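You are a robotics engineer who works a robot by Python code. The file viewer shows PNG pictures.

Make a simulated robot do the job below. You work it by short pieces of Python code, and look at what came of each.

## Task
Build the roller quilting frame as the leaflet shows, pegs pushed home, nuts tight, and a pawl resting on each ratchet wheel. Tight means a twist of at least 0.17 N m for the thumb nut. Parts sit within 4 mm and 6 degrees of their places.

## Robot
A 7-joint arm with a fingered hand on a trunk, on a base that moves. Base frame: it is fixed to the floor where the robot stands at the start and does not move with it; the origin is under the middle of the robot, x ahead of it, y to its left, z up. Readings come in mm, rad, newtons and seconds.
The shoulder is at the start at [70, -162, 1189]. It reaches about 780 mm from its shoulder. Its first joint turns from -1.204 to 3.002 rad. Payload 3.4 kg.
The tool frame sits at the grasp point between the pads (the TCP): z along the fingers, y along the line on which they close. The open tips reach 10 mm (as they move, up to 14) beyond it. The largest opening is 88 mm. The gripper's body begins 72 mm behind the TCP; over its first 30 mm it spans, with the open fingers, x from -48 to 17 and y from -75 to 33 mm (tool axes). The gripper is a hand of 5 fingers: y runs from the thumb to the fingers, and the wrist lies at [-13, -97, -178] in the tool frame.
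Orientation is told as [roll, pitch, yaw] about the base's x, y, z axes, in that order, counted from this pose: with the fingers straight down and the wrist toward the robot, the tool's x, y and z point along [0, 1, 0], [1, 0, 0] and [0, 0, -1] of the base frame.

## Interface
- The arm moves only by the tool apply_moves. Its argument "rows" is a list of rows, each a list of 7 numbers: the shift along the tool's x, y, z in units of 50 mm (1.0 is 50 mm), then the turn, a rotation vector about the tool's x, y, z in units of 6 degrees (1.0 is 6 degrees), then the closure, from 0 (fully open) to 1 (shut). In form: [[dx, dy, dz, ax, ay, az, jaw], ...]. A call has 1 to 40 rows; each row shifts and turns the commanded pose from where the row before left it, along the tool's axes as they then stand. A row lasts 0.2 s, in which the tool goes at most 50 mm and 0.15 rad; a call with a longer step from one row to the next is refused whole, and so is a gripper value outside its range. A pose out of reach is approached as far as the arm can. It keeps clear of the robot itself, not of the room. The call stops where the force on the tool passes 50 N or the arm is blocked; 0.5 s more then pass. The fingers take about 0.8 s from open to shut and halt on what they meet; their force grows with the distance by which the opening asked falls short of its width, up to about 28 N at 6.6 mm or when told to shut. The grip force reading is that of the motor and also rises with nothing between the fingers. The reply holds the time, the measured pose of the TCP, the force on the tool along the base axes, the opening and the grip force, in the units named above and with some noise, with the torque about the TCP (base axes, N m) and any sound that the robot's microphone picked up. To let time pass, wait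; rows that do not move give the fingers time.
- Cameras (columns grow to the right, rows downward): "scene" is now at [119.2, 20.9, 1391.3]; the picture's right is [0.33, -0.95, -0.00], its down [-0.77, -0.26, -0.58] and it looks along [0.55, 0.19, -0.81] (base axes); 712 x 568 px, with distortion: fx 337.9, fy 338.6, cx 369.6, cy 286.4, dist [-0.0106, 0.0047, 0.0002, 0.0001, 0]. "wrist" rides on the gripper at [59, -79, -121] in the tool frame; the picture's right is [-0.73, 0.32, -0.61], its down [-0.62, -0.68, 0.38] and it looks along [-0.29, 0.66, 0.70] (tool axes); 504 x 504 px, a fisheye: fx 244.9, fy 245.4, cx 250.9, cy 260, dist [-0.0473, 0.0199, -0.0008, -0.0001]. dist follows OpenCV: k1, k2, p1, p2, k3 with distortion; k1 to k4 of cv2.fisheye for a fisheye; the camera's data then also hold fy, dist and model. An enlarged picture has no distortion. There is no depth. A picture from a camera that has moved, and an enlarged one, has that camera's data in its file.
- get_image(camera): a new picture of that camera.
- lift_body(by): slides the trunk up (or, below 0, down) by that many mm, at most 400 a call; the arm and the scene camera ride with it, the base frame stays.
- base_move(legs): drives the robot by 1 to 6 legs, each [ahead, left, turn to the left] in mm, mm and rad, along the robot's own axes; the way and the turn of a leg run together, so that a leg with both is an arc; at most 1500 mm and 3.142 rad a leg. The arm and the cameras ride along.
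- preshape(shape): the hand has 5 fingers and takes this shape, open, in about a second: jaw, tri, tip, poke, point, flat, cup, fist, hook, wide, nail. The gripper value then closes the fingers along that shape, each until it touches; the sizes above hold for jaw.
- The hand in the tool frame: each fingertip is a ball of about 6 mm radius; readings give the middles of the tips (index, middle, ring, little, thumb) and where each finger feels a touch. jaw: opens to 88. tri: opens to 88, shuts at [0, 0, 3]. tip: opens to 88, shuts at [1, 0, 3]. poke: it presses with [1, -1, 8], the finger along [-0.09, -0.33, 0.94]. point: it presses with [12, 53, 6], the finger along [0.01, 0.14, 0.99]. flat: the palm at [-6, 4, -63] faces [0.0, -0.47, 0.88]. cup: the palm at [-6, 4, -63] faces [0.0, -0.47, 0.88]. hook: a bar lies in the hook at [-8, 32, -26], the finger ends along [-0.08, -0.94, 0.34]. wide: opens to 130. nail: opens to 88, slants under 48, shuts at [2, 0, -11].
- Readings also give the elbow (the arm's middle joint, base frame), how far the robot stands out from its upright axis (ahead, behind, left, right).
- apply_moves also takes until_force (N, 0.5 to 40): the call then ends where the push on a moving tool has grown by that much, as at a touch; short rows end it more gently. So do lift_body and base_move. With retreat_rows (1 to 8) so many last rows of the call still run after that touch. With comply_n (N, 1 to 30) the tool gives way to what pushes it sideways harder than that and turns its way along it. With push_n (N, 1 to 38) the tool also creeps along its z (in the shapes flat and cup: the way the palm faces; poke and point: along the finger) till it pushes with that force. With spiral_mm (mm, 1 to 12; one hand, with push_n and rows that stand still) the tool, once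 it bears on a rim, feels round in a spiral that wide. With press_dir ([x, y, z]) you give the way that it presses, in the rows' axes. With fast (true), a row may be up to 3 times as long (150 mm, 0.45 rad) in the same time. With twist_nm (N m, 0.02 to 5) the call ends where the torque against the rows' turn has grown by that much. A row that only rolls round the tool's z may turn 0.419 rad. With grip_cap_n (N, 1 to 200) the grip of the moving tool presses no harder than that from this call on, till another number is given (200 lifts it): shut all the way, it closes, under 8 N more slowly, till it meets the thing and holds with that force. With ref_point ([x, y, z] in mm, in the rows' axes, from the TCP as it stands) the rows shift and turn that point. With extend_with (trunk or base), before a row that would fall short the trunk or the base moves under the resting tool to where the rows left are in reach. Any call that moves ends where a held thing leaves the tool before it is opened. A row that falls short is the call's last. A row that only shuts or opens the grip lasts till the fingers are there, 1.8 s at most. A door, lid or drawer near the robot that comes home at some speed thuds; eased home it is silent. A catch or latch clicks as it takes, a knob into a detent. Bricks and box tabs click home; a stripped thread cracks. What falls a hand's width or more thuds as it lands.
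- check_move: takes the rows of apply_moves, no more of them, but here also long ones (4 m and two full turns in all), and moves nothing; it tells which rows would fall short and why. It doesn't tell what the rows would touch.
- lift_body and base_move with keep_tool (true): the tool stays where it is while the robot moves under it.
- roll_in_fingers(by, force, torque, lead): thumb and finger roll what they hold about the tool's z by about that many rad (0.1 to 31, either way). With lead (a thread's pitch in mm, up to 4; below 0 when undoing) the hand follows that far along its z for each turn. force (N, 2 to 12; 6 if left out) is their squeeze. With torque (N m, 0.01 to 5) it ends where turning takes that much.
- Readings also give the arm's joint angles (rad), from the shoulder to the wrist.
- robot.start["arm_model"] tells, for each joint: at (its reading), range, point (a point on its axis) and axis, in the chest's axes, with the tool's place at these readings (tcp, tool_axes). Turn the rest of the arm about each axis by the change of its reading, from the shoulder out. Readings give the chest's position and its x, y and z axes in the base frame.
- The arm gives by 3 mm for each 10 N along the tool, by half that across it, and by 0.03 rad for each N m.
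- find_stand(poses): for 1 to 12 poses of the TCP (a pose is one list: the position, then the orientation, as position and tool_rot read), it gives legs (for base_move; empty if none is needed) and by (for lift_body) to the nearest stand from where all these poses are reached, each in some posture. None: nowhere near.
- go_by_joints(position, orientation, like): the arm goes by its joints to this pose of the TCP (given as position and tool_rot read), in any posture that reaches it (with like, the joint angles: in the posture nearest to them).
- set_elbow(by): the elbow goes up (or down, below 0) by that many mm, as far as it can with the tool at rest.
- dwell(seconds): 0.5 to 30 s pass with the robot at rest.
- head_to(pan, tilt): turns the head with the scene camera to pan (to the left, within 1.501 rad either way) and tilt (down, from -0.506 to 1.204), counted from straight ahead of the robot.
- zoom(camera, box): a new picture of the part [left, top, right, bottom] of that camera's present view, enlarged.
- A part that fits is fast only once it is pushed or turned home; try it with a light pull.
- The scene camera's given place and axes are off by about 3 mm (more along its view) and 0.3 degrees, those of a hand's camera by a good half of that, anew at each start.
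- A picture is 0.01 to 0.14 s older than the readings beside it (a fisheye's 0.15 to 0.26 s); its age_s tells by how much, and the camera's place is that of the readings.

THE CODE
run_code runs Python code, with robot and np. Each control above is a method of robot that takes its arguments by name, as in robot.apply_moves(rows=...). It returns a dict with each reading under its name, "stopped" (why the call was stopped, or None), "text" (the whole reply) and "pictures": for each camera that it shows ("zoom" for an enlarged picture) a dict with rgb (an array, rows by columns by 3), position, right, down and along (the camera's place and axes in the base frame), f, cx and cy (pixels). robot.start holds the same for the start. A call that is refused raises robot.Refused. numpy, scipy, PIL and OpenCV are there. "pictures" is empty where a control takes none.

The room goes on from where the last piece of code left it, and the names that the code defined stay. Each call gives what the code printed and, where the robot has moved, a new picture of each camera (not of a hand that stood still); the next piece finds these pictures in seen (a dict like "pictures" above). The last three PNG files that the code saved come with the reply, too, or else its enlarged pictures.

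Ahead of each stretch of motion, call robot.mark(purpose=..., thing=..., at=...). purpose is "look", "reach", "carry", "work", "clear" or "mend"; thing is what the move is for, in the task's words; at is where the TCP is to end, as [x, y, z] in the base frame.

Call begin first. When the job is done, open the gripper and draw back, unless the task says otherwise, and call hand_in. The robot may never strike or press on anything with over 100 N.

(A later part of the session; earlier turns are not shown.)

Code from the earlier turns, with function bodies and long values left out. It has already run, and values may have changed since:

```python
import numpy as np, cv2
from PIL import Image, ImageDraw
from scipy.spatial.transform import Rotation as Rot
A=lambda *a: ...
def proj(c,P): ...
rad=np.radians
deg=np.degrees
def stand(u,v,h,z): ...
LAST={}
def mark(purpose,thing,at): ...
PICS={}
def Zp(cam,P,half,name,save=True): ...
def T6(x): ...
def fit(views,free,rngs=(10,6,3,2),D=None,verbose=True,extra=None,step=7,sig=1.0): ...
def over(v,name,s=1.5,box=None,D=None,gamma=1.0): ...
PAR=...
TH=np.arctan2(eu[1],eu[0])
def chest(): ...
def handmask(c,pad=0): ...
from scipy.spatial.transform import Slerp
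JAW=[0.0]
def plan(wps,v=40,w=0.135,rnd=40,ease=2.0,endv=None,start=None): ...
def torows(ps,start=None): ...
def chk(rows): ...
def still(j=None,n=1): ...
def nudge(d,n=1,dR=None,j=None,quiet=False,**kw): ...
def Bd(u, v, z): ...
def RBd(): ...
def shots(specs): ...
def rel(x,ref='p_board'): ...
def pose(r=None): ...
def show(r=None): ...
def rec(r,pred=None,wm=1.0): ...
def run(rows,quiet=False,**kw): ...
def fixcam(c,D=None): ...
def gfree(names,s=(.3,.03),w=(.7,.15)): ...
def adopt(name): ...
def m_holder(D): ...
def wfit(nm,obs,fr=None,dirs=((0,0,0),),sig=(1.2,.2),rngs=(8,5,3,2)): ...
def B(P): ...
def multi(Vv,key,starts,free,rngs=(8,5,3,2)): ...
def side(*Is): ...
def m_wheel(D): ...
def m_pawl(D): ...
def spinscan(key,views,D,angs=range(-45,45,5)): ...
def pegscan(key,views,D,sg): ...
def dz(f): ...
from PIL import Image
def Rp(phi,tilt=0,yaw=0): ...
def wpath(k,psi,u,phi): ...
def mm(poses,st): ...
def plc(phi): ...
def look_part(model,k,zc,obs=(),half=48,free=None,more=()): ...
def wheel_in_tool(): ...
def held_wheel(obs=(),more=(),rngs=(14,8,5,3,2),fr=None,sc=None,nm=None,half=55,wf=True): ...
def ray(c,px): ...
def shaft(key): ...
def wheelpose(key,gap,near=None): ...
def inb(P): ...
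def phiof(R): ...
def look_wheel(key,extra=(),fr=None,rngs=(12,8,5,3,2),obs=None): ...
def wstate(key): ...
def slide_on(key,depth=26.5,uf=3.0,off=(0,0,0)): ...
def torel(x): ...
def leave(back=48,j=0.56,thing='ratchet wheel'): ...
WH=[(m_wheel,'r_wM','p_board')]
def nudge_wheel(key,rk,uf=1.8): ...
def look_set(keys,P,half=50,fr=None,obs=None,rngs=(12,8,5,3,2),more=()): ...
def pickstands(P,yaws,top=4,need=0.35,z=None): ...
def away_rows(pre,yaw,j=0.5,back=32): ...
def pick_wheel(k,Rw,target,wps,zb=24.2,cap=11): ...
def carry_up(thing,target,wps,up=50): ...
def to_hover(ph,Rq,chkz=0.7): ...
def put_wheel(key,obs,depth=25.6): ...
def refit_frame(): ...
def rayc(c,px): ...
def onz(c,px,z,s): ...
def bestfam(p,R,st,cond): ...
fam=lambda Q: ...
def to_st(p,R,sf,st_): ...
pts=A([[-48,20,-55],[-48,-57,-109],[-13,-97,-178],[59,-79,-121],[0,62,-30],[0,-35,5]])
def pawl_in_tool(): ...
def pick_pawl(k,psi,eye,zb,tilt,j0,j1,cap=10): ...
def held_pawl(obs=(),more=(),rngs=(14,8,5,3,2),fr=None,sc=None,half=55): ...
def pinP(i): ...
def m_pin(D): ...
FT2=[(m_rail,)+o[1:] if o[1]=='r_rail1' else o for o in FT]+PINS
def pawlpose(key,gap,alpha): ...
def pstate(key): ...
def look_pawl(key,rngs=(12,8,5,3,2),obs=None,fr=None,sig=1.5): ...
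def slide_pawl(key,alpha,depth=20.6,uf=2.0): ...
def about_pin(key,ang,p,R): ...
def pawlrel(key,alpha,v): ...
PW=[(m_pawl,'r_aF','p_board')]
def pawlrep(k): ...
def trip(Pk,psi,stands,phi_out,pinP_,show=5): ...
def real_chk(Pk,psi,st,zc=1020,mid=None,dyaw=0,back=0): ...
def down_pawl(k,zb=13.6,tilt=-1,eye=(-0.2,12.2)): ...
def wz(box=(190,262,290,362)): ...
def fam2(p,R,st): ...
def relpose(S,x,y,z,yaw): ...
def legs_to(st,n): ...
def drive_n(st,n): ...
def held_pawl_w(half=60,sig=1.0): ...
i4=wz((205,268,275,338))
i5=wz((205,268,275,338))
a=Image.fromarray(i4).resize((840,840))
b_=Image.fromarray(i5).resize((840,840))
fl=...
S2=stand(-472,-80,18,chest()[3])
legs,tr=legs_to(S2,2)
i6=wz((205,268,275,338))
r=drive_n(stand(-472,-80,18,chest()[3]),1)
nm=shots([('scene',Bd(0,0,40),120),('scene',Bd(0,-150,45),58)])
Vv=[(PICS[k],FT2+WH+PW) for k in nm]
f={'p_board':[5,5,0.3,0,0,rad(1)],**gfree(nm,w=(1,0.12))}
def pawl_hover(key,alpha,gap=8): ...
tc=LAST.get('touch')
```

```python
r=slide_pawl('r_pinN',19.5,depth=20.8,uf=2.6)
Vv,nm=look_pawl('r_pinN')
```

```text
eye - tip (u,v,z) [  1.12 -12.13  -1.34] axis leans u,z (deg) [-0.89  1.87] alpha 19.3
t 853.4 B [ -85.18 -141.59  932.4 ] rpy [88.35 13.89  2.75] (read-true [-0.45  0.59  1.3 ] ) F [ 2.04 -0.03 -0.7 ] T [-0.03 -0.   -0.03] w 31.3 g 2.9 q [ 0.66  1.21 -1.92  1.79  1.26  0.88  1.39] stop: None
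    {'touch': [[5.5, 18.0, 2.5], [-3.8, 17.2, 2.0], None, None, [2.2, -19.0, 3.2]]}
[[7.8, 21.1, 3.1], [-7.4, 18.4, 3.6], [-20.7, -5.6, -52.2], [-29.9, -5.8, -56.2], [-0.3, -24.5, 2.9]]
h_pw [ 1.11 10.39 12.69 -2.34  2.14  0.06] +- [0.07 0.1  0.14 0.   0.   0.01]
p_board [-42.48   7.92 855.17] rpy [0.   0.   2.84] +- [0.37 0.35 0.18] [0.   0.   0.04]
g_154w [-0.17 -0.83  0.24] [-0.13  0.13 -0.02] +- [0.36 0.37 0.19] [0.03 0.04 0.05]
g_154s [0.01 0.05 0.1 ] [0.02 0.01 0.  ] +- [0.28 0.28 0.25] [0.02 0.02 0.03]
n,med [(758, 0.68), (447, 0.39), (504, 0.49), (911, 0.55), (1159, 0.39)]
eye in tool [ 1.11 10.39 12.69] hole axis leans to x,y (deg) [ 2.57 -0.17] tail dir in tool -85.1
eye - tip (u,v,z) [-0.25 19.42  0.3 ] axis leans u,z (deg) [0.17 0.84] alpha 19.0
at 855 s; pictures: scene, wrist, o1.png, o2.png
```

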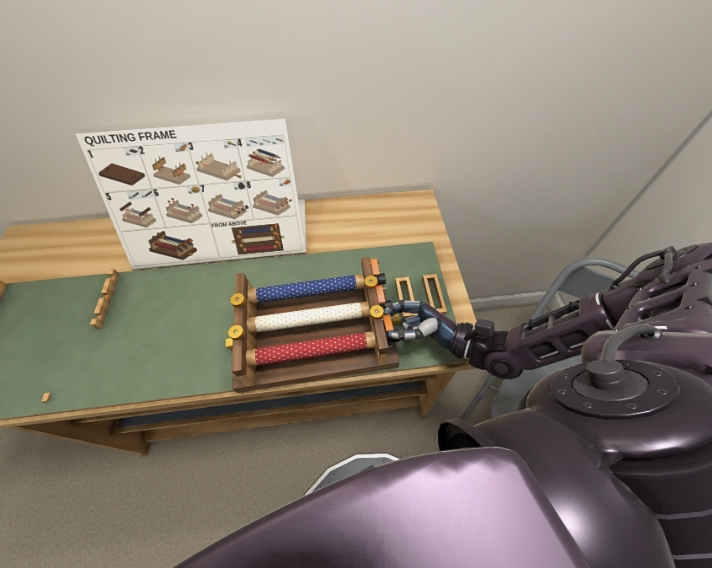

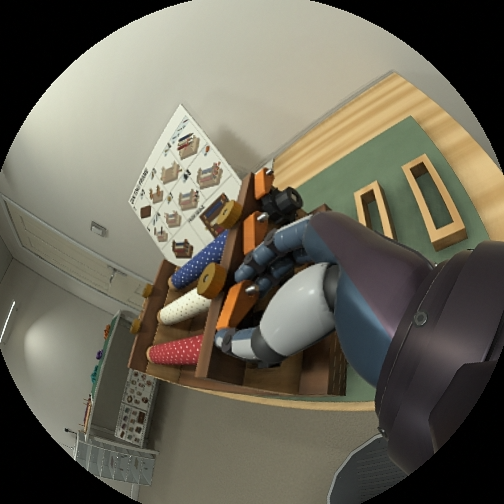

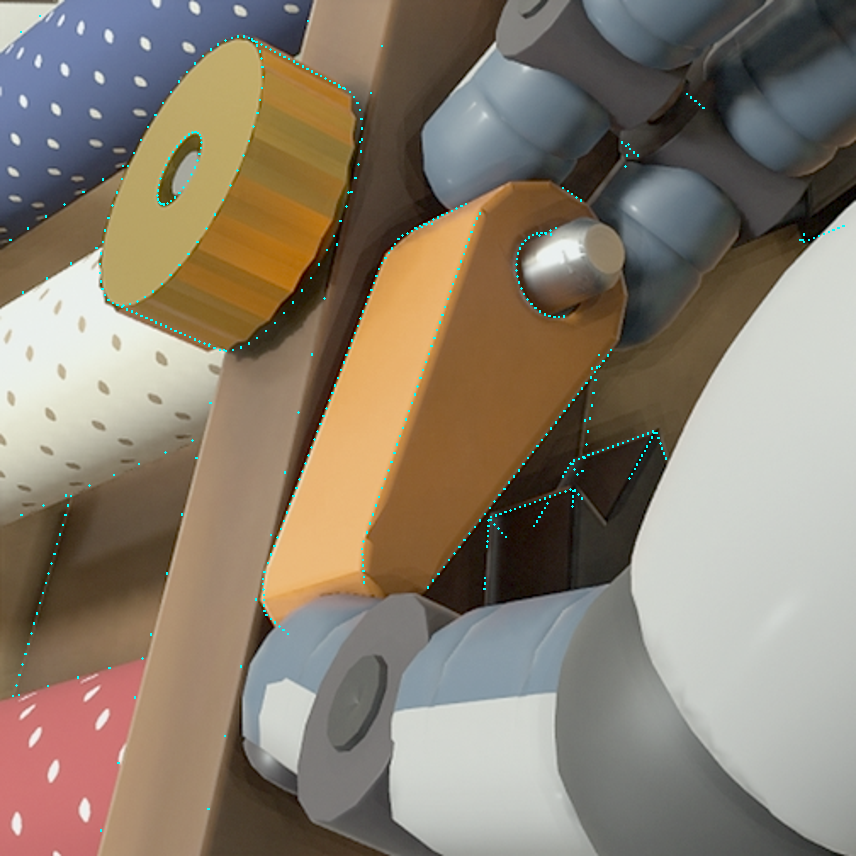

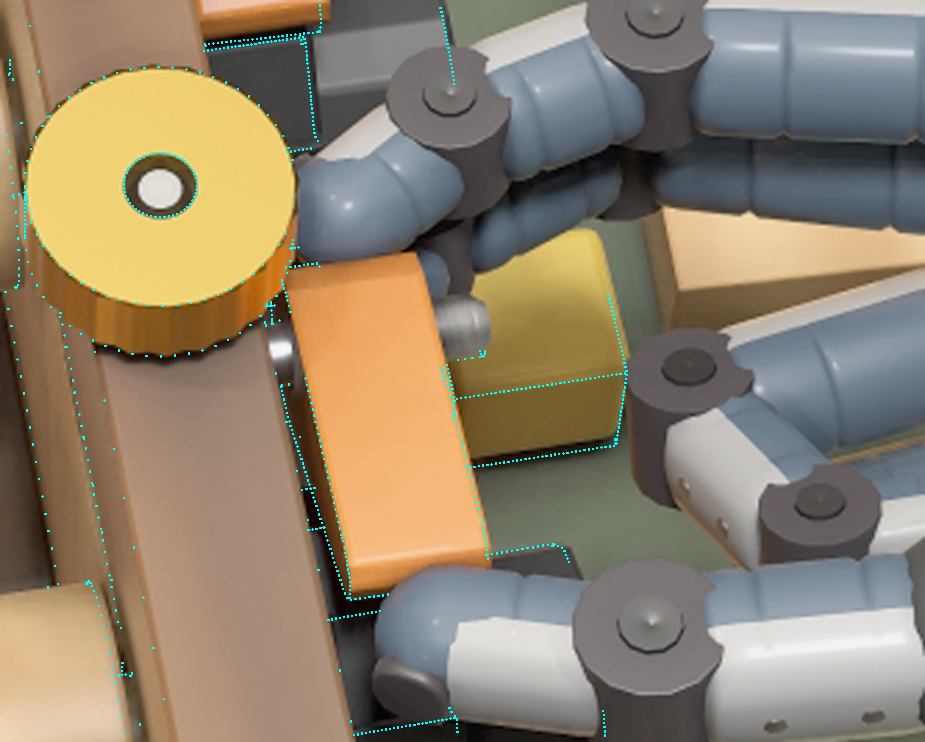

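```python
nudge((0.6,1.2,-0.2),2)
mark('clear','pawl',pose()[0]-RBd()@A(0,30,0))
run(still(0.52,1)+still(0.52,1),grip_cap_n=2.5); print(LAST['fingertips'])
PAR['r_aN']=pawlrel('r_pinN',-3,-134.2); PW.append((m_pawl,'r_aN','p_board'))
Vv,nm=look_set(['r_aN'],Bd(-52,-142,72),obs=FT2+WH+PW); pawlrep('r_aN')
```

```text
t 855.2 B [ -84.98 -141.04  932.55] rpy [88.27 14.04  2.74] (read-true [-0.3   1.19  0.65] ) F [ 0.83 -0.9  -0.2 ] T [-0.01  0.    0.01] w 31.3 g 3.2 q [ 0.66  1.2  -1.91  1.79  1.26  0.88  1.39] stop: None
    {'touch': [[4.6, 18.0, 3.6], [-4.3, 15.6, 2.7], None, None, [2.4, -19.0, 3.1]]}
t 857.0 B [ -85.09 -140.95  932.71] rpy [88.28 14.03  2.77] (read-true [-0.87  0.83  1.49] ) F [-0.28  0.02  0.29] T [-0.02  0.02 -0.04] w 41.4 g 0.1 q [ 0.66  1.2  -1.91  1.79  1.26  0.88  1.39] stop: None
    {'touch': [None, [-9.9, 46.3, -14.7], None, None, None]}
[[8.1, 25.6, 3.4], [-7.2, 26.7, 2.7], [-19.8, -4.7, -47.3], [-29.9, -6.3, -53.6], [-0.3, -27.9, 2.9]]
p_board [-42.23   7.49 855.11] rpy [0.   0.   2.88] +- [0.37 0.36 0.18] [0.   0.   0.04]
g_155w [-0.65 -0.82 -0.1 ] [-0.03 -0.   -0.01] +- [0.36 0.38 0.2 ] [0.03 0.05 0.05]
g_155s [0.03 0.11 0.15] [ 0.01 -0.01  0.01] +- [0.28 0.28 0.25] [0.02 0.02 0.03]
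r_aN [ -40.22 -132.88   74.86   -0.04    2.21   -2.2 ] +- [0.1  0.09 0.08 0.01 0.01 0.01]
n,med [(722, 0.66), (368, 0.29), (447, 0.42), (952, 0.59), (935, 0.35)]
r_aN eye [ -40.22 -132.88   74.86] alpha 0.4 hole axis lean [ 1.9  -0.29]
at 859 s; pictures: scene, wrist, o1.png, o2.png
```

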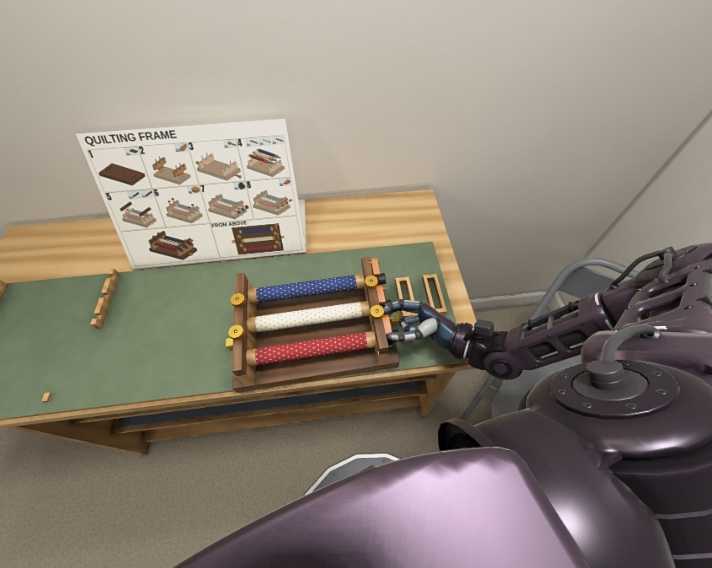

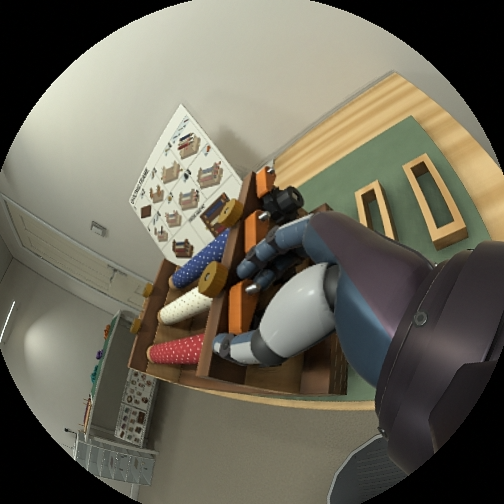

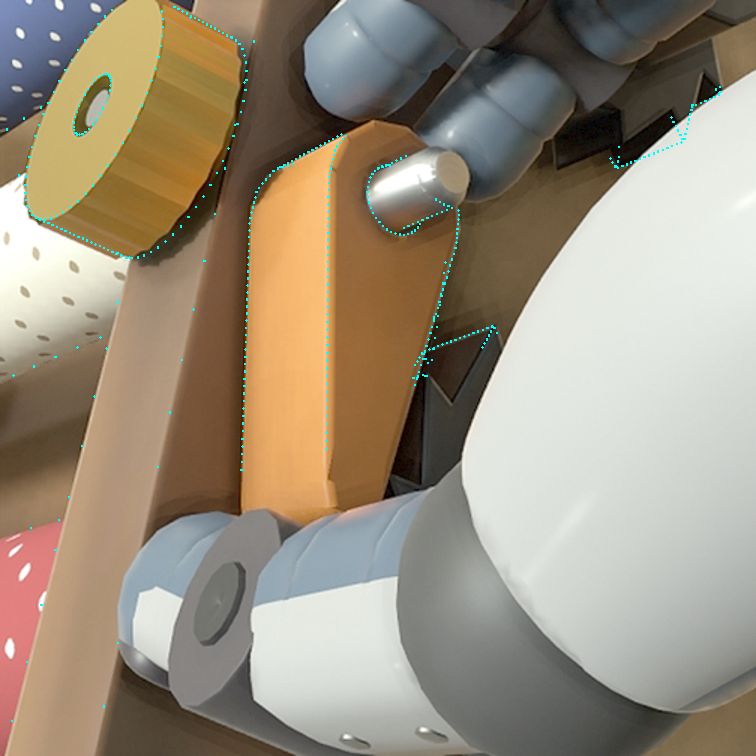

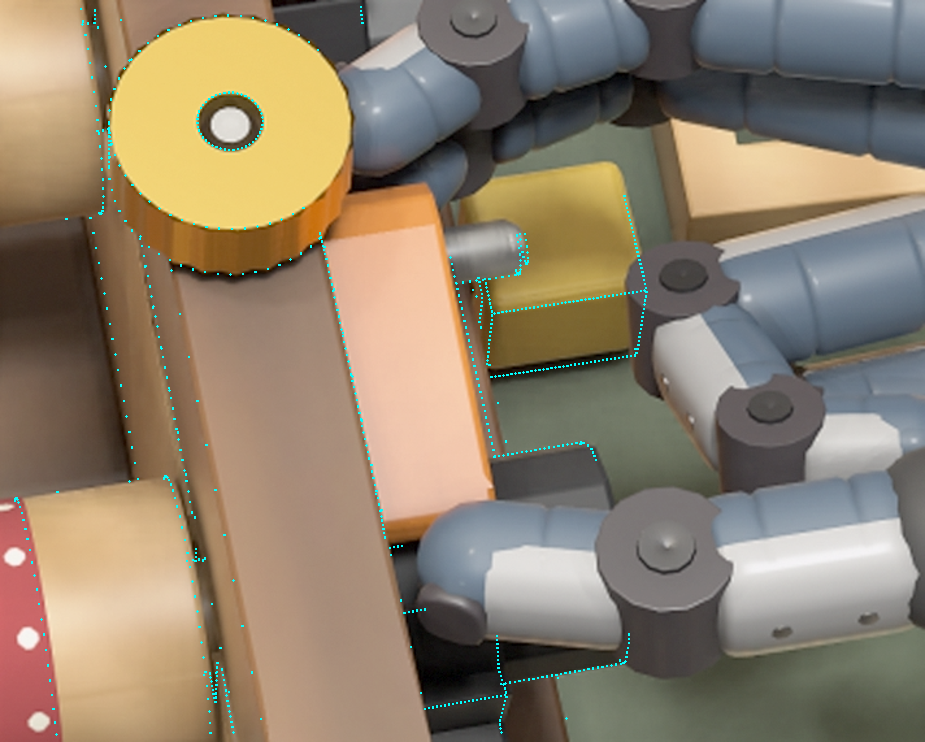

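```python
p,R=pose(); b=inb(p)
Rg=Rp(-90,60)
wps=[(Bd(b[0]-0.8,b[1]-3,b[2]+1.5),R,0.52),(Bd(b[0]-0.8,b[1]-34,b[2]+2),R,0.52),(Bd(-8,-218,42),Rg,0.52)]
ps=plan(wps,22,0.13,[2,14],3); rows=torows(ps)
print([inb(q_).round(0).tolist() for q_,_,_ in ps]); print([round(min(inb(q_+R_@x)[2] for x in pts)) for q_,R_,_ in ps])
fin=torows([(Bd(-5,-196,-3),Rg,0),(Bd(-5,-178,-3),Rg,0)],start=(ps[-1][0],Rg))
t=chk(rows+fin); print(len(rows),t[:150])
if t.startswith('every row'):
    run(rows)
    mark('reach','peg',Bd(-5,-190,-4))
    rec(robot.preshape(shape='poke')); JAW[0]=0; show(); print(LAST['fingertips'])
    ALL=FT2+WH+PW
    nm=shots([('wrist',None,0),('wrist',Bd(0,-168,-10),36),('scene',Bd(0,-150,50),40),('scene',Bd(0,-140,45),70),('wrist',Bd(0,-145,55),110),('wrist',Bd(-55,-143,68),36),('wrist',Bd(10,-143,68),36)])
    for k in nm: handmask(PICS[k],0)
    wfit(nm,FT2+WH)
    Vv=[(PICS[n],ALL) for n in nm]
    f={'p_board':[1,1,0.2,0,0,rad(0.3)],'r_pegR':[0.5,2,0.5,0,0,0],**gfree(nm,w=(1,0.15))}
    for k in('r_wN','r_wM','r_wF','r_aN','r_aM','r_aF'): f[k]=[0.4,1.5,0.4,rad(2),rad(2),rad(2)]
    fit(Vv,f,rngs=(10,6,4,3,2),step=4); adopt(nm[0])
    for k in('r_aN','r_aM','r_aF'): pawlrep(k)
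    over(Vv[1],'o1',s=1.5,gamma=0.6); over(Vv[4],'o2',s=2,gamma=0.6); over(Vv[2],'o3',s=1.4,gamma=0.7)
```

```text
[[-52.0, -150.0, 79.0], [-52.0, -159.0, 79.0], [-51.0, -175.0, 79.0], [-47.0, -184.0, 75.0], [-43.0, -189.0, 72.0], [-38.0, -193.0, 67.0], [-32.0, -197.0, 63.0], [-27.0, -202.0, 59.0], [-22.0, -206.0, 54.0], [-17.0, -210.0, 50.0], [-13.0, -213.0, 47.0], [-11.0, -216.0, 44.0], [-9.0, -217.0, 43.0], [-8.0, -218.0, 42.0]]
[29, 29, 29, 31, 35, 39, 43, 48, 53, 48, 44, 40, 38, 38]
14 every row is in reach
fingertips at the last pose, as now bent (base frame): [[615.0, -76.0, 855.0], [620.0, -88.0, 846.0], [598.0, -134.0, 884.0], [6
t 866.3 B [ -39.06 -209.46  897.11] rpy [29.99 -0.08  3.11] (read-true [-0.17  1.03 -1.11] ) F [-0.64  0.34 -0.2 ] T [-0.03  0.04  0.01] w 42.5 g 0.1 q [ 1.    1.39 -1.97  2.04  2.71  0.45 -0.62] stop: None
t 867.9 B [ -39.12 -208.83  897.17] rpy [29.95 -0.07  3.2 ] (read-true [-0.28  0.54 -1.07] ) F [-0.11 -1.    0.3 ] T [-0.03  0.02  0.02] w 0.0 g 0.0 q [ 1.    1.39 -1.97  2.04  2.71  0.45 -0.62] stop: None
[[1.0, 6.0, 4.4], [-7.3, -2.3, -36.4], [-21.7, -5.3, -41.5], [-32.9, -6.8, -47.0], [8.2, 0.8, -31.9]]
p_board [-42.08   7.39 855.  ] rpy [0.   0.   2.86] +- [0.37 0.36 0.18] [0.   0.   0.04]
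r_pegR [  -0.54 -171.58  -11.58   -0.01    0.      0.  ] +- [0.12 0.08 0.24 0.   0.   0.  ]
g_156w [ 0.34 -0.28  0.87] [-0.08 -0.19 -0.07] +- [0.37 0.37 0.19] [0.03 0.04 0.05]
g_156s [-0.05  0.03  0.18] [ 0. -0.  0.] +- [0.28 0.28 0.25] [0.02 0.02 0.03]
r_wN [ -65.08 -134.67   49.48    1.54    0.01    0.01] +- [0.06 0.07 0.11 0.   0.   0.  ]
r_wM [   1.27 -133.81   49.34    1.54    0.23   -0.25] +- [0.08 0.07 0.11 0.   0.   0.  ]
r_wF [  66.5  -133.46   49.38    1.56    0.01   -0.01] +- [0.14 0.12 0.14 0.01 0.01 0.01]
r_aN [ -39.65 -132.8    74.57   -0.      2.2    -2.22] +- [0.05 0.07 0.09 0.01 0.   0.01]
r_aM [  26.43 -133.55   74.6     0.03    2.19   -2.23] +- [0.09 0.07 0.08 0.01 0.01 0.01]
r_aF [  92.54 -135.41   74.49    0.02    2.19   -2.22] +- [0.22 0.21 0.27 0.02 0.02 0.02]
n,med [(981, 0.44), (290, 0.51), (1030, 0.45), (1097, 0.43), (1412, 0.48), (875, 0.44), (894, 0.46)]
r_aN eye [ -39.65 -132.8    74.57] alpha -0.6 hole axis lean [0.69 0.52]
r_aM eye [  26.43 -133.55   74.6 ] alpha -1.4 hole axis lean [0.07 1.12]
r_aF eye [  92.54 -135.41   74.49] alpha -1.2 hole axis lean [0.39 0.76]
at 868 s; pictures: scene, wrist, o1.png, o2.png, o3.png
```

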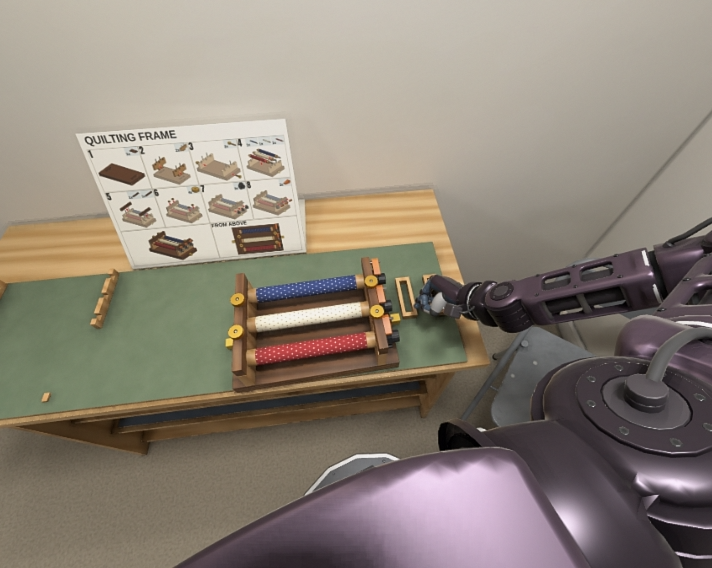

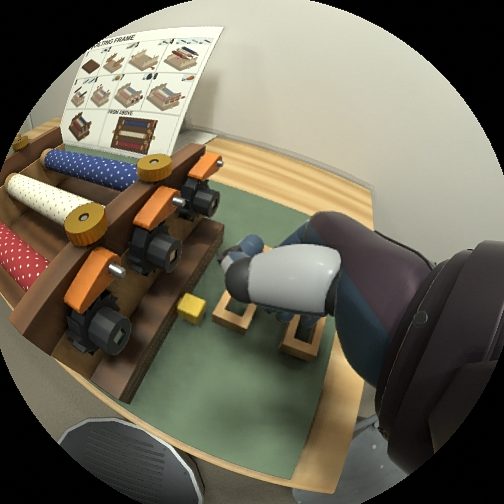

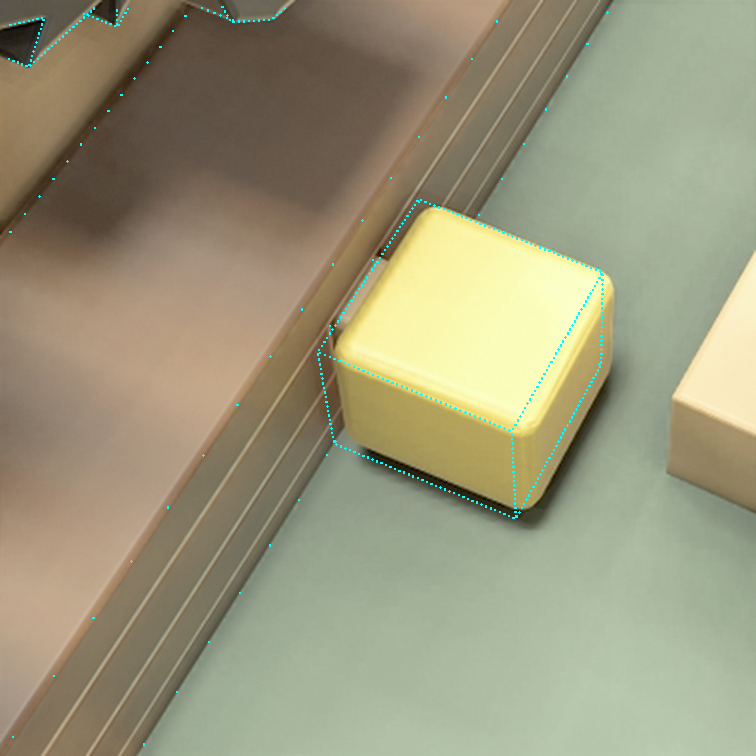

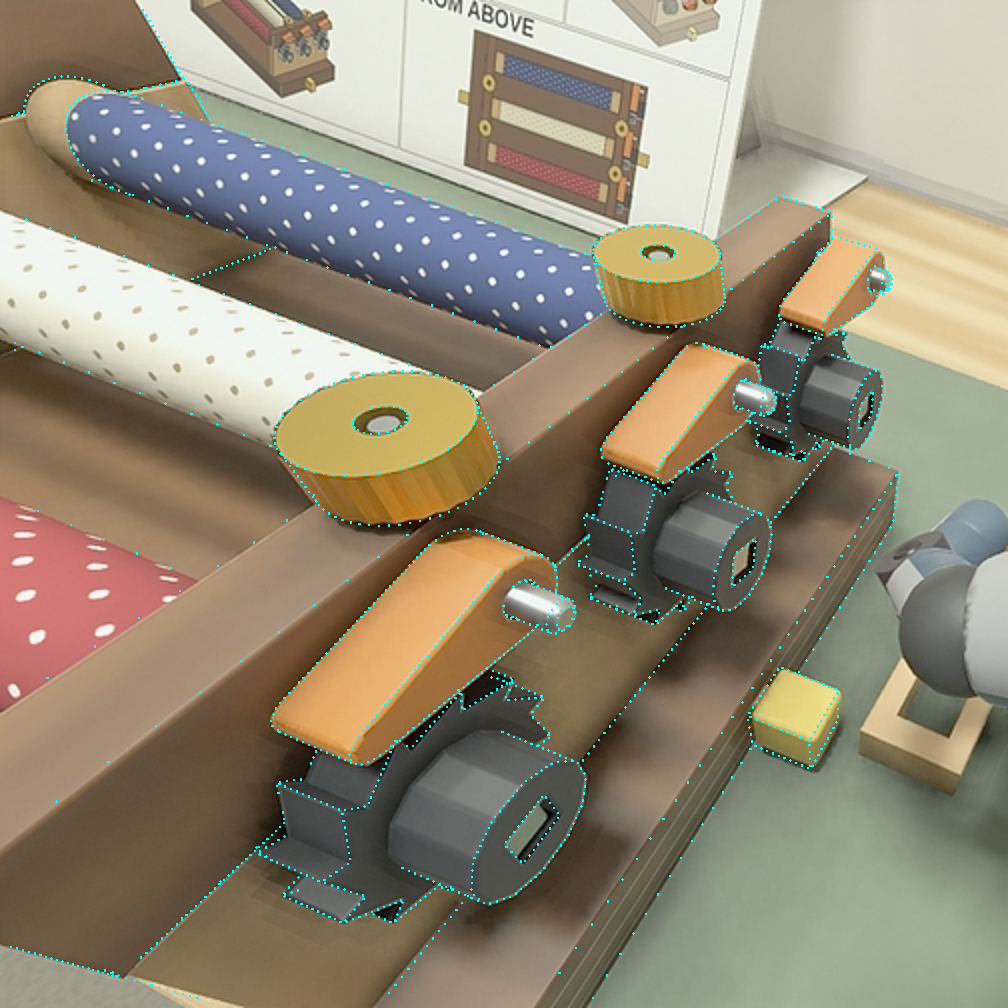

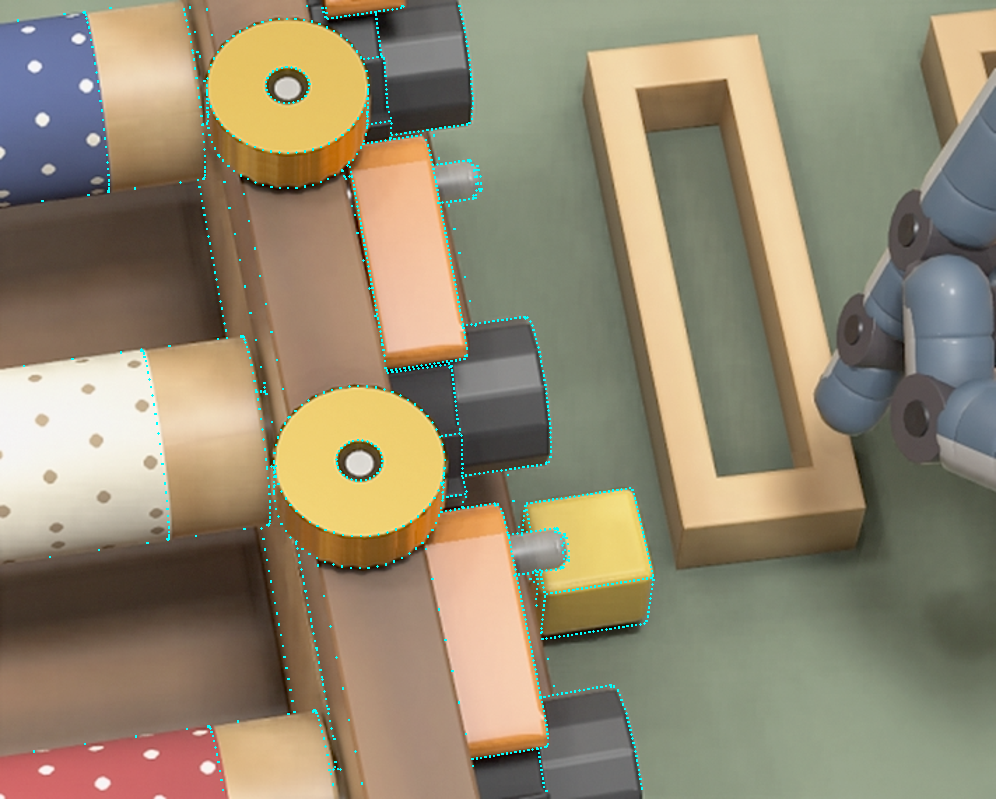

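```python
p,R=pose()
c=Zp('scene',p,16,'ft',False); c['grp']=PICS[nm[2]]['grp']; cf=fixcam(c)
I=Image.fromarray(c['rgb']).resize((1068,852)); Dr=ImageDraw.Draw(I)
for pt,col,rr in ((A(1,6,4.4),(0,255,255),7),(A(1,-1,8),(255,0,0),0.5)):
    P=p+R@pt; uv=proj(cf,P[None])[0]*1.5; rp=rr*cf['f']/np.linalg.norm(P-cf['position'])*1.5
    Dr.ellipse([uv[0]-rp,uv[1]-rp,uv[0]+rp,uv[1]+rp],outline=col,width=2)
I.save('o1.png')
c=Zp('wrist',p,40,'ftw',False); c['grp']=PICS[nm[0]]['grp']
cw_=dict(c)
I=Image.fromarray(c['rgb']).resize((756,756)); Dr=ImageDraw.Draw(I)
try:
    c['wg']=PICS[nm[0]]['wg']; c['st']=PICS[nm[0]]['st']; cf=fixcam(c)
    for pt,col,rr in ((A(1,6,4.4),(0,255,255),7),(A(1,-1,8),(255,0,0),0.5)):
        P=p+R@pt; uv=proj(cf,P[None])[0]*1.5; rp=rr*cf['f']/np.linalg.norm(P-cf['position'])*1.5
        Dr.ellipse([uv[0]-rp,uv[1]-rp,uv[0]+rp,uv[1]+rp],outline=col,width=2)
except Exception as e: print(e)
I.save('o2.png')
# holder A against the frame
Vh=[(PICS[n],[(m_holder,'p_hA')],ALL) for n in (nm[0],nm[1],nm[2],nm[3])] if 'm_holder' in globals() else None
if Vh:
    fit(Vh,{'p_hA':[3,3,0.1,0,0,rad(1)]},rngs=(12,8,5,3,2),step=5); print(rel(PAR['p_hA']))
    q,Q=T6(PAR['p_hA']); print([inb(q+Q@A(sx*PAR['holder'][0]/2,sy*PAR['holder'][1]/2,PAR['holder'][2])) for sx in(-1,1) for sy in(-1,1)])
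    over(Vh[2],'o3',s=1.2)
```

```text
p_hA [  20.97 -197.17  826.44] rpy [0.02 0.05 0.94] +- [0.08 0.04 0.1 ] [0.   0.   0.07]
n,med [(56, 0.44), (22, 1.4), (271, 0.23), (212, 0.13)]
(array([  52.75, -207.45,  -28.56]), array([ 0.02,  0.05, -1.92]))
[array([   2.86, -221.75,  -12.2 ]), array([   3.93, -189.85,  -12.19]), array([ 101.6 , -225.06,  -12.29]), array([ 102.67, -193.17,  -12.28])]
at 868 s; pictures: o1.png, o2.png, o3.png
```

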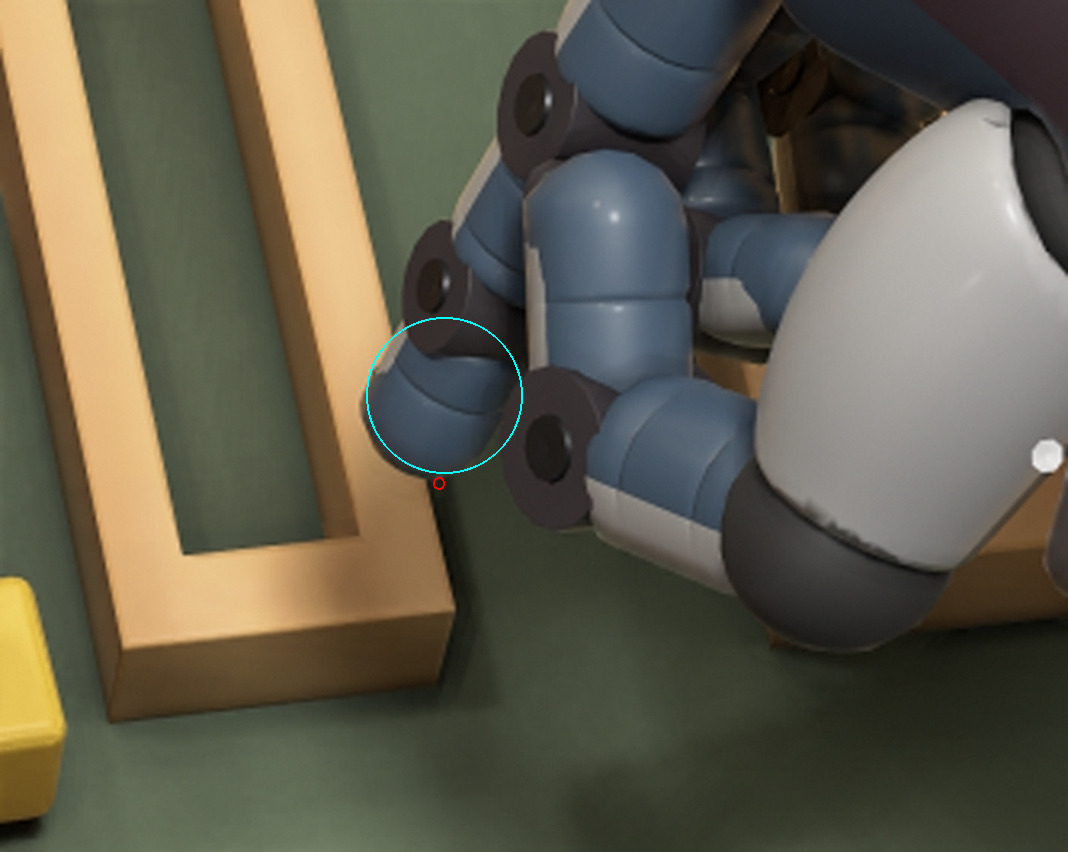

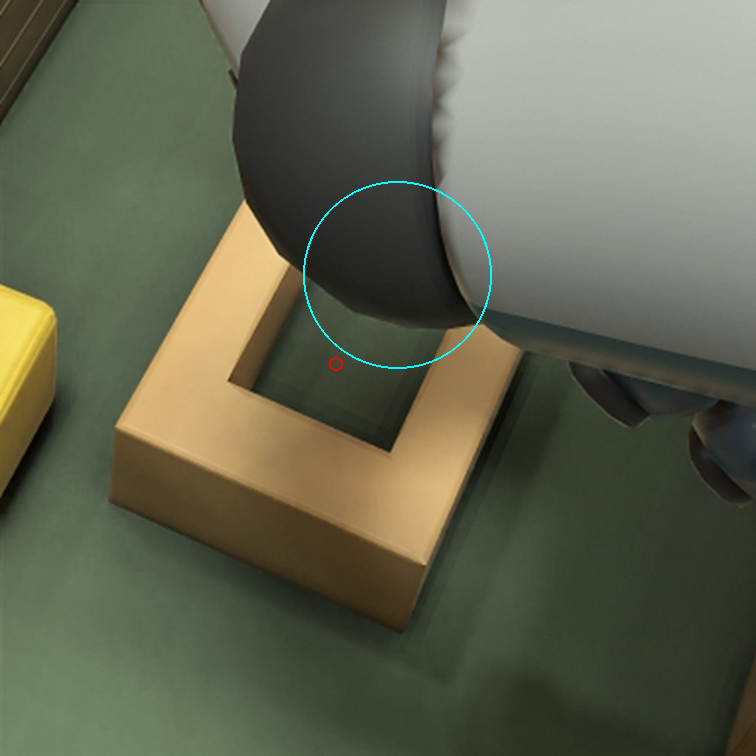

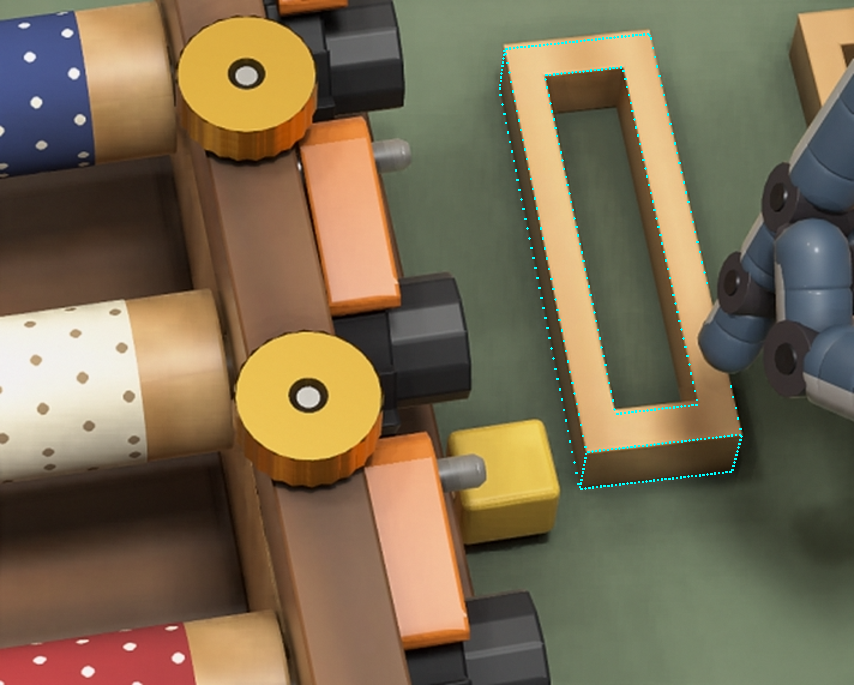

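```python
show()
print(pose())
print(PAR.keys())
print(PAR.get('r_pegR'))
```

```text
t 867.9 B [ -38.84 -209.17  898.04] rpy [29.83 -0.23  3.14] (read-true [-0.56  0.88 -1.94] ) F [-0.11 -1.    0.3 ] T [-0.03  0.02  0.02] w 0.0 g 0.0 q [ 1.    1.39 -1.97  2.04  2.71  0.45 -0.62] stop: None
(array([ 600.63, -132.04,  898.04]), array([[-0.23,  0.96, -0.13],
       [ 0.84,  0.26,  0.48],
       [ 0.5 ,  0.  , -0.87]]))
dict_keys(['cam_scene', 'cam_wrist', 'board', 'upright', 'rail', 'pin', 'p_board', 'p_upA', 'p_upB', 'p_rail1', 'p_rail2', 'g_0s', 'g_0w', 'g_1s', 'g_1w', 'g_2w', 'g_2s', 'g_3w', 'g_3s', 'g_4w', 'g_4s', 'h_up', 'g_5w', 'g_5s', 'g_6w', 'g_6s', 'g_7w', 'g_7s', 'g_8w', 'g_8s', 'g_9w', 'g_9s', 'p_upL', 'g_10w', 'g_10s', 'g_11w', 'g_11s', 'g_12w', 'g_12s', 'g_13w', 'g_13s', 'g_14w', 'g_14s', 'g_15w', 'g_15s', 'g_16w', 'g_16s', 'g_17w', 'g_17s', 'g_18w', 'g_18s', 'g_19w', 'g_19s', 'g_20w', 'g_20s', 'p_upR', 'holder', 'hole', 'p_hA', 'p_hB', 'nut', 'peg', 'p_n1', 'p_n2', 'p_n3', 'p_n4', 'p_pg1', 'p_pg2', 'g_21w', 'g_21s', 'p_board0', 'r_upL', 'r_upR', 'g_22s', 'g_22w', 'g_23s', 'g_23w', 'g_24w', 'g_24s', 'h_peg', 'g_25w', 'g_25s', 'g_26w', 'g_26s', 'g_27w', 'g_27s', 'g_28w', 'g_28s', 'g_29w', 'g_29s', 'g_30w', 'g_30s', 'g_31w', 'g_31s', 'g_32w', 'g_32s', 'g_33w', 'g_33s', 'g_34w', 'g_34s', 'r_pegR', 'g_35w', 'g_35s', 'g_36w', 'g_36s', 'g_37w', 'g_38w', 'g_38s', 'g_39s', 'g_39w', 'r_pegL', 'g_40s', 'g_40w', 'roller', 'cloth', 'p_blue', 'p_red', 'p_cream', 'g_41s', 'g_41w', 'g_42w', 'g_42s', 'h_rol', 'g_43w', 'g_43s', 'g_44s', 'g_44w', 'p_board1', 'g_45w', 'g_45s', 'g_46w', 'g_46s', 'g_47w', 'g_47s', 'g_48s', 'g_48w', 'g_49s', 'g_49w', 'r_cream', 'g_50w', 'g_50s', 'g_51w', 'g_51s', 'g_52w', 'g_52s', 'g_53w', 'g_53s', 'g_54w', 'g_54s', 'r_red', 'g_55w', 'g_55s', 'g_56w',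 'g_56s', 'g_57w', 'g_58w', 'g_58s', 'g_59w', 'g_60w', 'g_60s', 'g_61w', 'g_61s', 'r_blue', 'g_62w', 'g_62s', 'h_rail', 'g_63w', 'g_63s', 'g_64w', 'g_64s', 'g_65w', 'g_65s', 'r_rail1', 'g_66w', 'g_66s', 'g_67w', 'g_67s', 'g_68w', 'g_68s', 'g_69w', 'g_69s', 'g_70w', 'g_70s', 'r_rail2', 'g_71w', 'g_71s', 'g_72w', 'g_72s', 'g_73w', 'g_73s', 'h_nut', 'g_74w', 'g_74s', 'studtip', 'g_75w', 'g_75s', 'g_76w', 'g_76s', 'g_77w', 'g_77s', 'r_nRf', 'g_78w', 'g_78s', 'g_79s', 'g_79w', 'g_80w', 'g_80s', 'g_81w', 'g_81s', 'g_82w', 'g_82s', 'g_83w', 'g_83s', 'g_84w', 'g_84s', 'g_85w', 'g_85s', 'g_86w', 'g_86s', 'r_nRn', 'g_87w', 'g_87s', 'g_88w', 'g_88s', 'wheel', 'p_w3', 'pawl', 'p_w1', 'p_w2', 'p_a1', 'p_a2', 'p_a3', 'g_89w', 'g_89s', 'g_90w', 'g_90s', 'r_nLn', 'g_91w', 'g_91s', 'g_92w', 'g_92s', 'g_93w', 'g_93s', 'g_94w', 'g_94s', 'r_nLf', 'g_95w', 'g_95s', 'g_sqw', 'g_96s', 'g_96w', 'g_97w', 'g_97s', 'h_wh', 'g_98w', 'g_98s', 'g_99s', 'g_99w', 'g_100s', 'g_100w', 'g_101w', 'g_101s', 'g_102w', 'g_102s', 'g_103w', 'g_103s', 'r_wM', 'g_104w', 'g_104s', 'g_105w', 'g_105s', 'g_106w', 'g_106s', 'g_107w', 'g_107s', 'g_108w', 'g_108s', 'g_109w', 'g_109s', 'g_110s', 'g_110w', 'g_111w', 'g_111s', 'g_112w', 'g_112s', 'g_113w', 'g_113s', 'r_wN', 'g_114w', 'g_114s', 'g_115w', 'g_115s', 'g_116w', 'g_116s', 'g_117s', 'g_117w', 'g_118w', 'g_118s', 'g_119w', 'g_119s', 'g_120w', 'g_120s', 'r_wF', 'g_121w', 'g_121s', 'g_122w', 'g_122s', 'h_pw', 'g_123w', 'g_123s', 'g_124w', 'g_124s', 'g_125w', 'g_125s', 'g_126w', 'g_126s', 'r_pinN', 'r_pinM', 'r_pinF', 'g_127s', 'g_127w', 'g_128w', 'g_128s', 'g_129w', 'g_129s', 'g_130w', 'g_130s', 'g_131w', 'g_131s', 'r_aF', 'g_132w', 'g_132s', 'g_133w', 'g_133s', 'g_134w', 'g_134s', 'g_135w', 'g_135s', 'g_136w', 'g_136s', 'g_137w', 'g_137s', 'g_138s', 'g_138w', 'g_139w',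 'g_139s', 'g_140w', 'g_140s', 'g_141w', 'g_141s', 'g_142w', 'g_142s', 'r_aM', 'g_143w', 'g_143s', 'g_144w', 'g_145w', 'g_146w', 'g_147w', 'g_148w', 'g_149w', 'g_150w', 'g_151w', 'g_152s', 'g_152w', 'g_153w', 'g_153s', 'g_154w', 'g_154s', 'r_aN', 'g_155w', 'g_155s', 'g_156w', 'g_156s'])
[  -0.54 -171.58  -11.58   -0.01    0.      0.  ]
at 868 s; pictures: none, as the robot has not moved
```

```python
dz(pegscan)
dz(look_set)
dz(nudge)
dz(shots)
print(PAR['peg'],PAR['holder'])
```

```text
== pegscan (key, views, D, sg)
l0 =>out; np .arange 168.5 176 0.5 (3) <for> =>dv; dict D (1) =>E_, D; key [] .copy (0) E_ key =>[]; sg dv * E_ key [] 1 =>[]; 0 =>n; views <for> <unp> =>c, obs; obs l0 <for> =>o_, o_; 1 [] key bool(==) <if true> o_ <app> ; =>ob; =>o_; obs l0 <for> =>o_, o_; 1 [] key bool(!=) <if true> o_ <app> ; =>occ; =>o_; measure c samples c ob occ E_ 4 (5) 3 (3) =>ms; ms <if true> n np .exp vres c ob ms E_ (4) 1.5 / 2 ** <unary negative> (1) .sum (0) += =>n; ; out .append dv int n (1) t2 (1) ; ; print out (1) ; max out <fn> ('key',) (2) 0 [] RET ; =>o_; ; =>o_;
   # t 1 [] RET
== look_set (keys, P, half=50, fr=None, obs=None, rngs=(12, 8, 5, 3, 2), more=())
obs <if true> ; FT WH + =>obs; shots ('wrist', None, 0) 'wrist' P half t3 'scene' P 26 t3 'scene' Bd 0 -140 45 (3) 62 t3 'wrist' Bd 0 -140 60 (3) 120 t3 l5 list more (1) + (1) =>nm; nm <for> =>k; handmask PICS k [] 0 (2) ; ; wfit nm FT (2) ; nm l0 <for> =>n; PICS n [] obs t2 <app> ; =>Vv; =>n; 'p_board' 1 1 0.2 0 0 rad 0.3 (1) l6 m1 gfree nm (1, 0.15) ('w',) (2) <dict update> =>f; keys <for> =>k; 0.5 2 0.5 rad 3 (1) rad 3 (1) rad 3 (1) l6 f k =>[]; ; fr <if false> f .update fr (1) ; fit Vv f rngs 4 ('rngs', 'step') (4) ; adopt nm 0 [] (1) ; over Vv 1 [] 'o1' 1.5 0.6 ('s', 'gamma') (4) ; over Vv 2 [] 'o2' 1.3 0.7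 ('s', 'gamma') (4) ; Vv nm t2 RET ; =>n;
== nudge (d, n=1, dR=None, j=None, quiet=False, **kw)
pose (0) <unp> =>p, R; RB A d (1) @ =>dw, j; <if not none> JAW 0 [] <jump forward> j =>j; dR <if not none> np .zeros 3 (1) <jump forward> RB rad A dR (1) (1) @ =>rv; run torows range n (1) l0 <for> =>i, p; dw i 1 + * n / + Rot .from_rotvec rv i 1 + * n / (1) .as_matrix (0) R @ j t3 <app> ; =>i; (1) quiet t2 m0 kw <dict merge> <call function ex> RET ; =>i;
== shots (specs)
NG 0 [] 1 += =>[]; l0 =>names; enumerate specs (1) <for> <unp> =>i; <unp> =>cam, P; =>half; 's%d_%d' NG 0 [] i t2 % =>n, names; .append n (1) ; P <if not none> G cam n (2) ; Zp cam P half n False (5) ; ; setgrp names str NG 0 [] (1) (2) ; names RET
[17.41 18.73  7.55 58.72] [98.79 31.91 16.32 83.11 17.09]
at 868 s; pictures: none, as the robot has not moved
```

```python
from PIL import Image
r1=robot.get_image(camera='scene'); r2=robot.get_image(camera='wrist')
Image.fromarray(r1['pictures']['scene']['rgb']).resize((1424,1136),Image.LANCZOS).save('a1.png')
Image.fromarray(r2['pictures']['wrist']['rgb']).resize((1008,1008),Image.LANCZOS).save('a2.png')
```

```text
at 868 s; pictures: a1.png, a2.png
```

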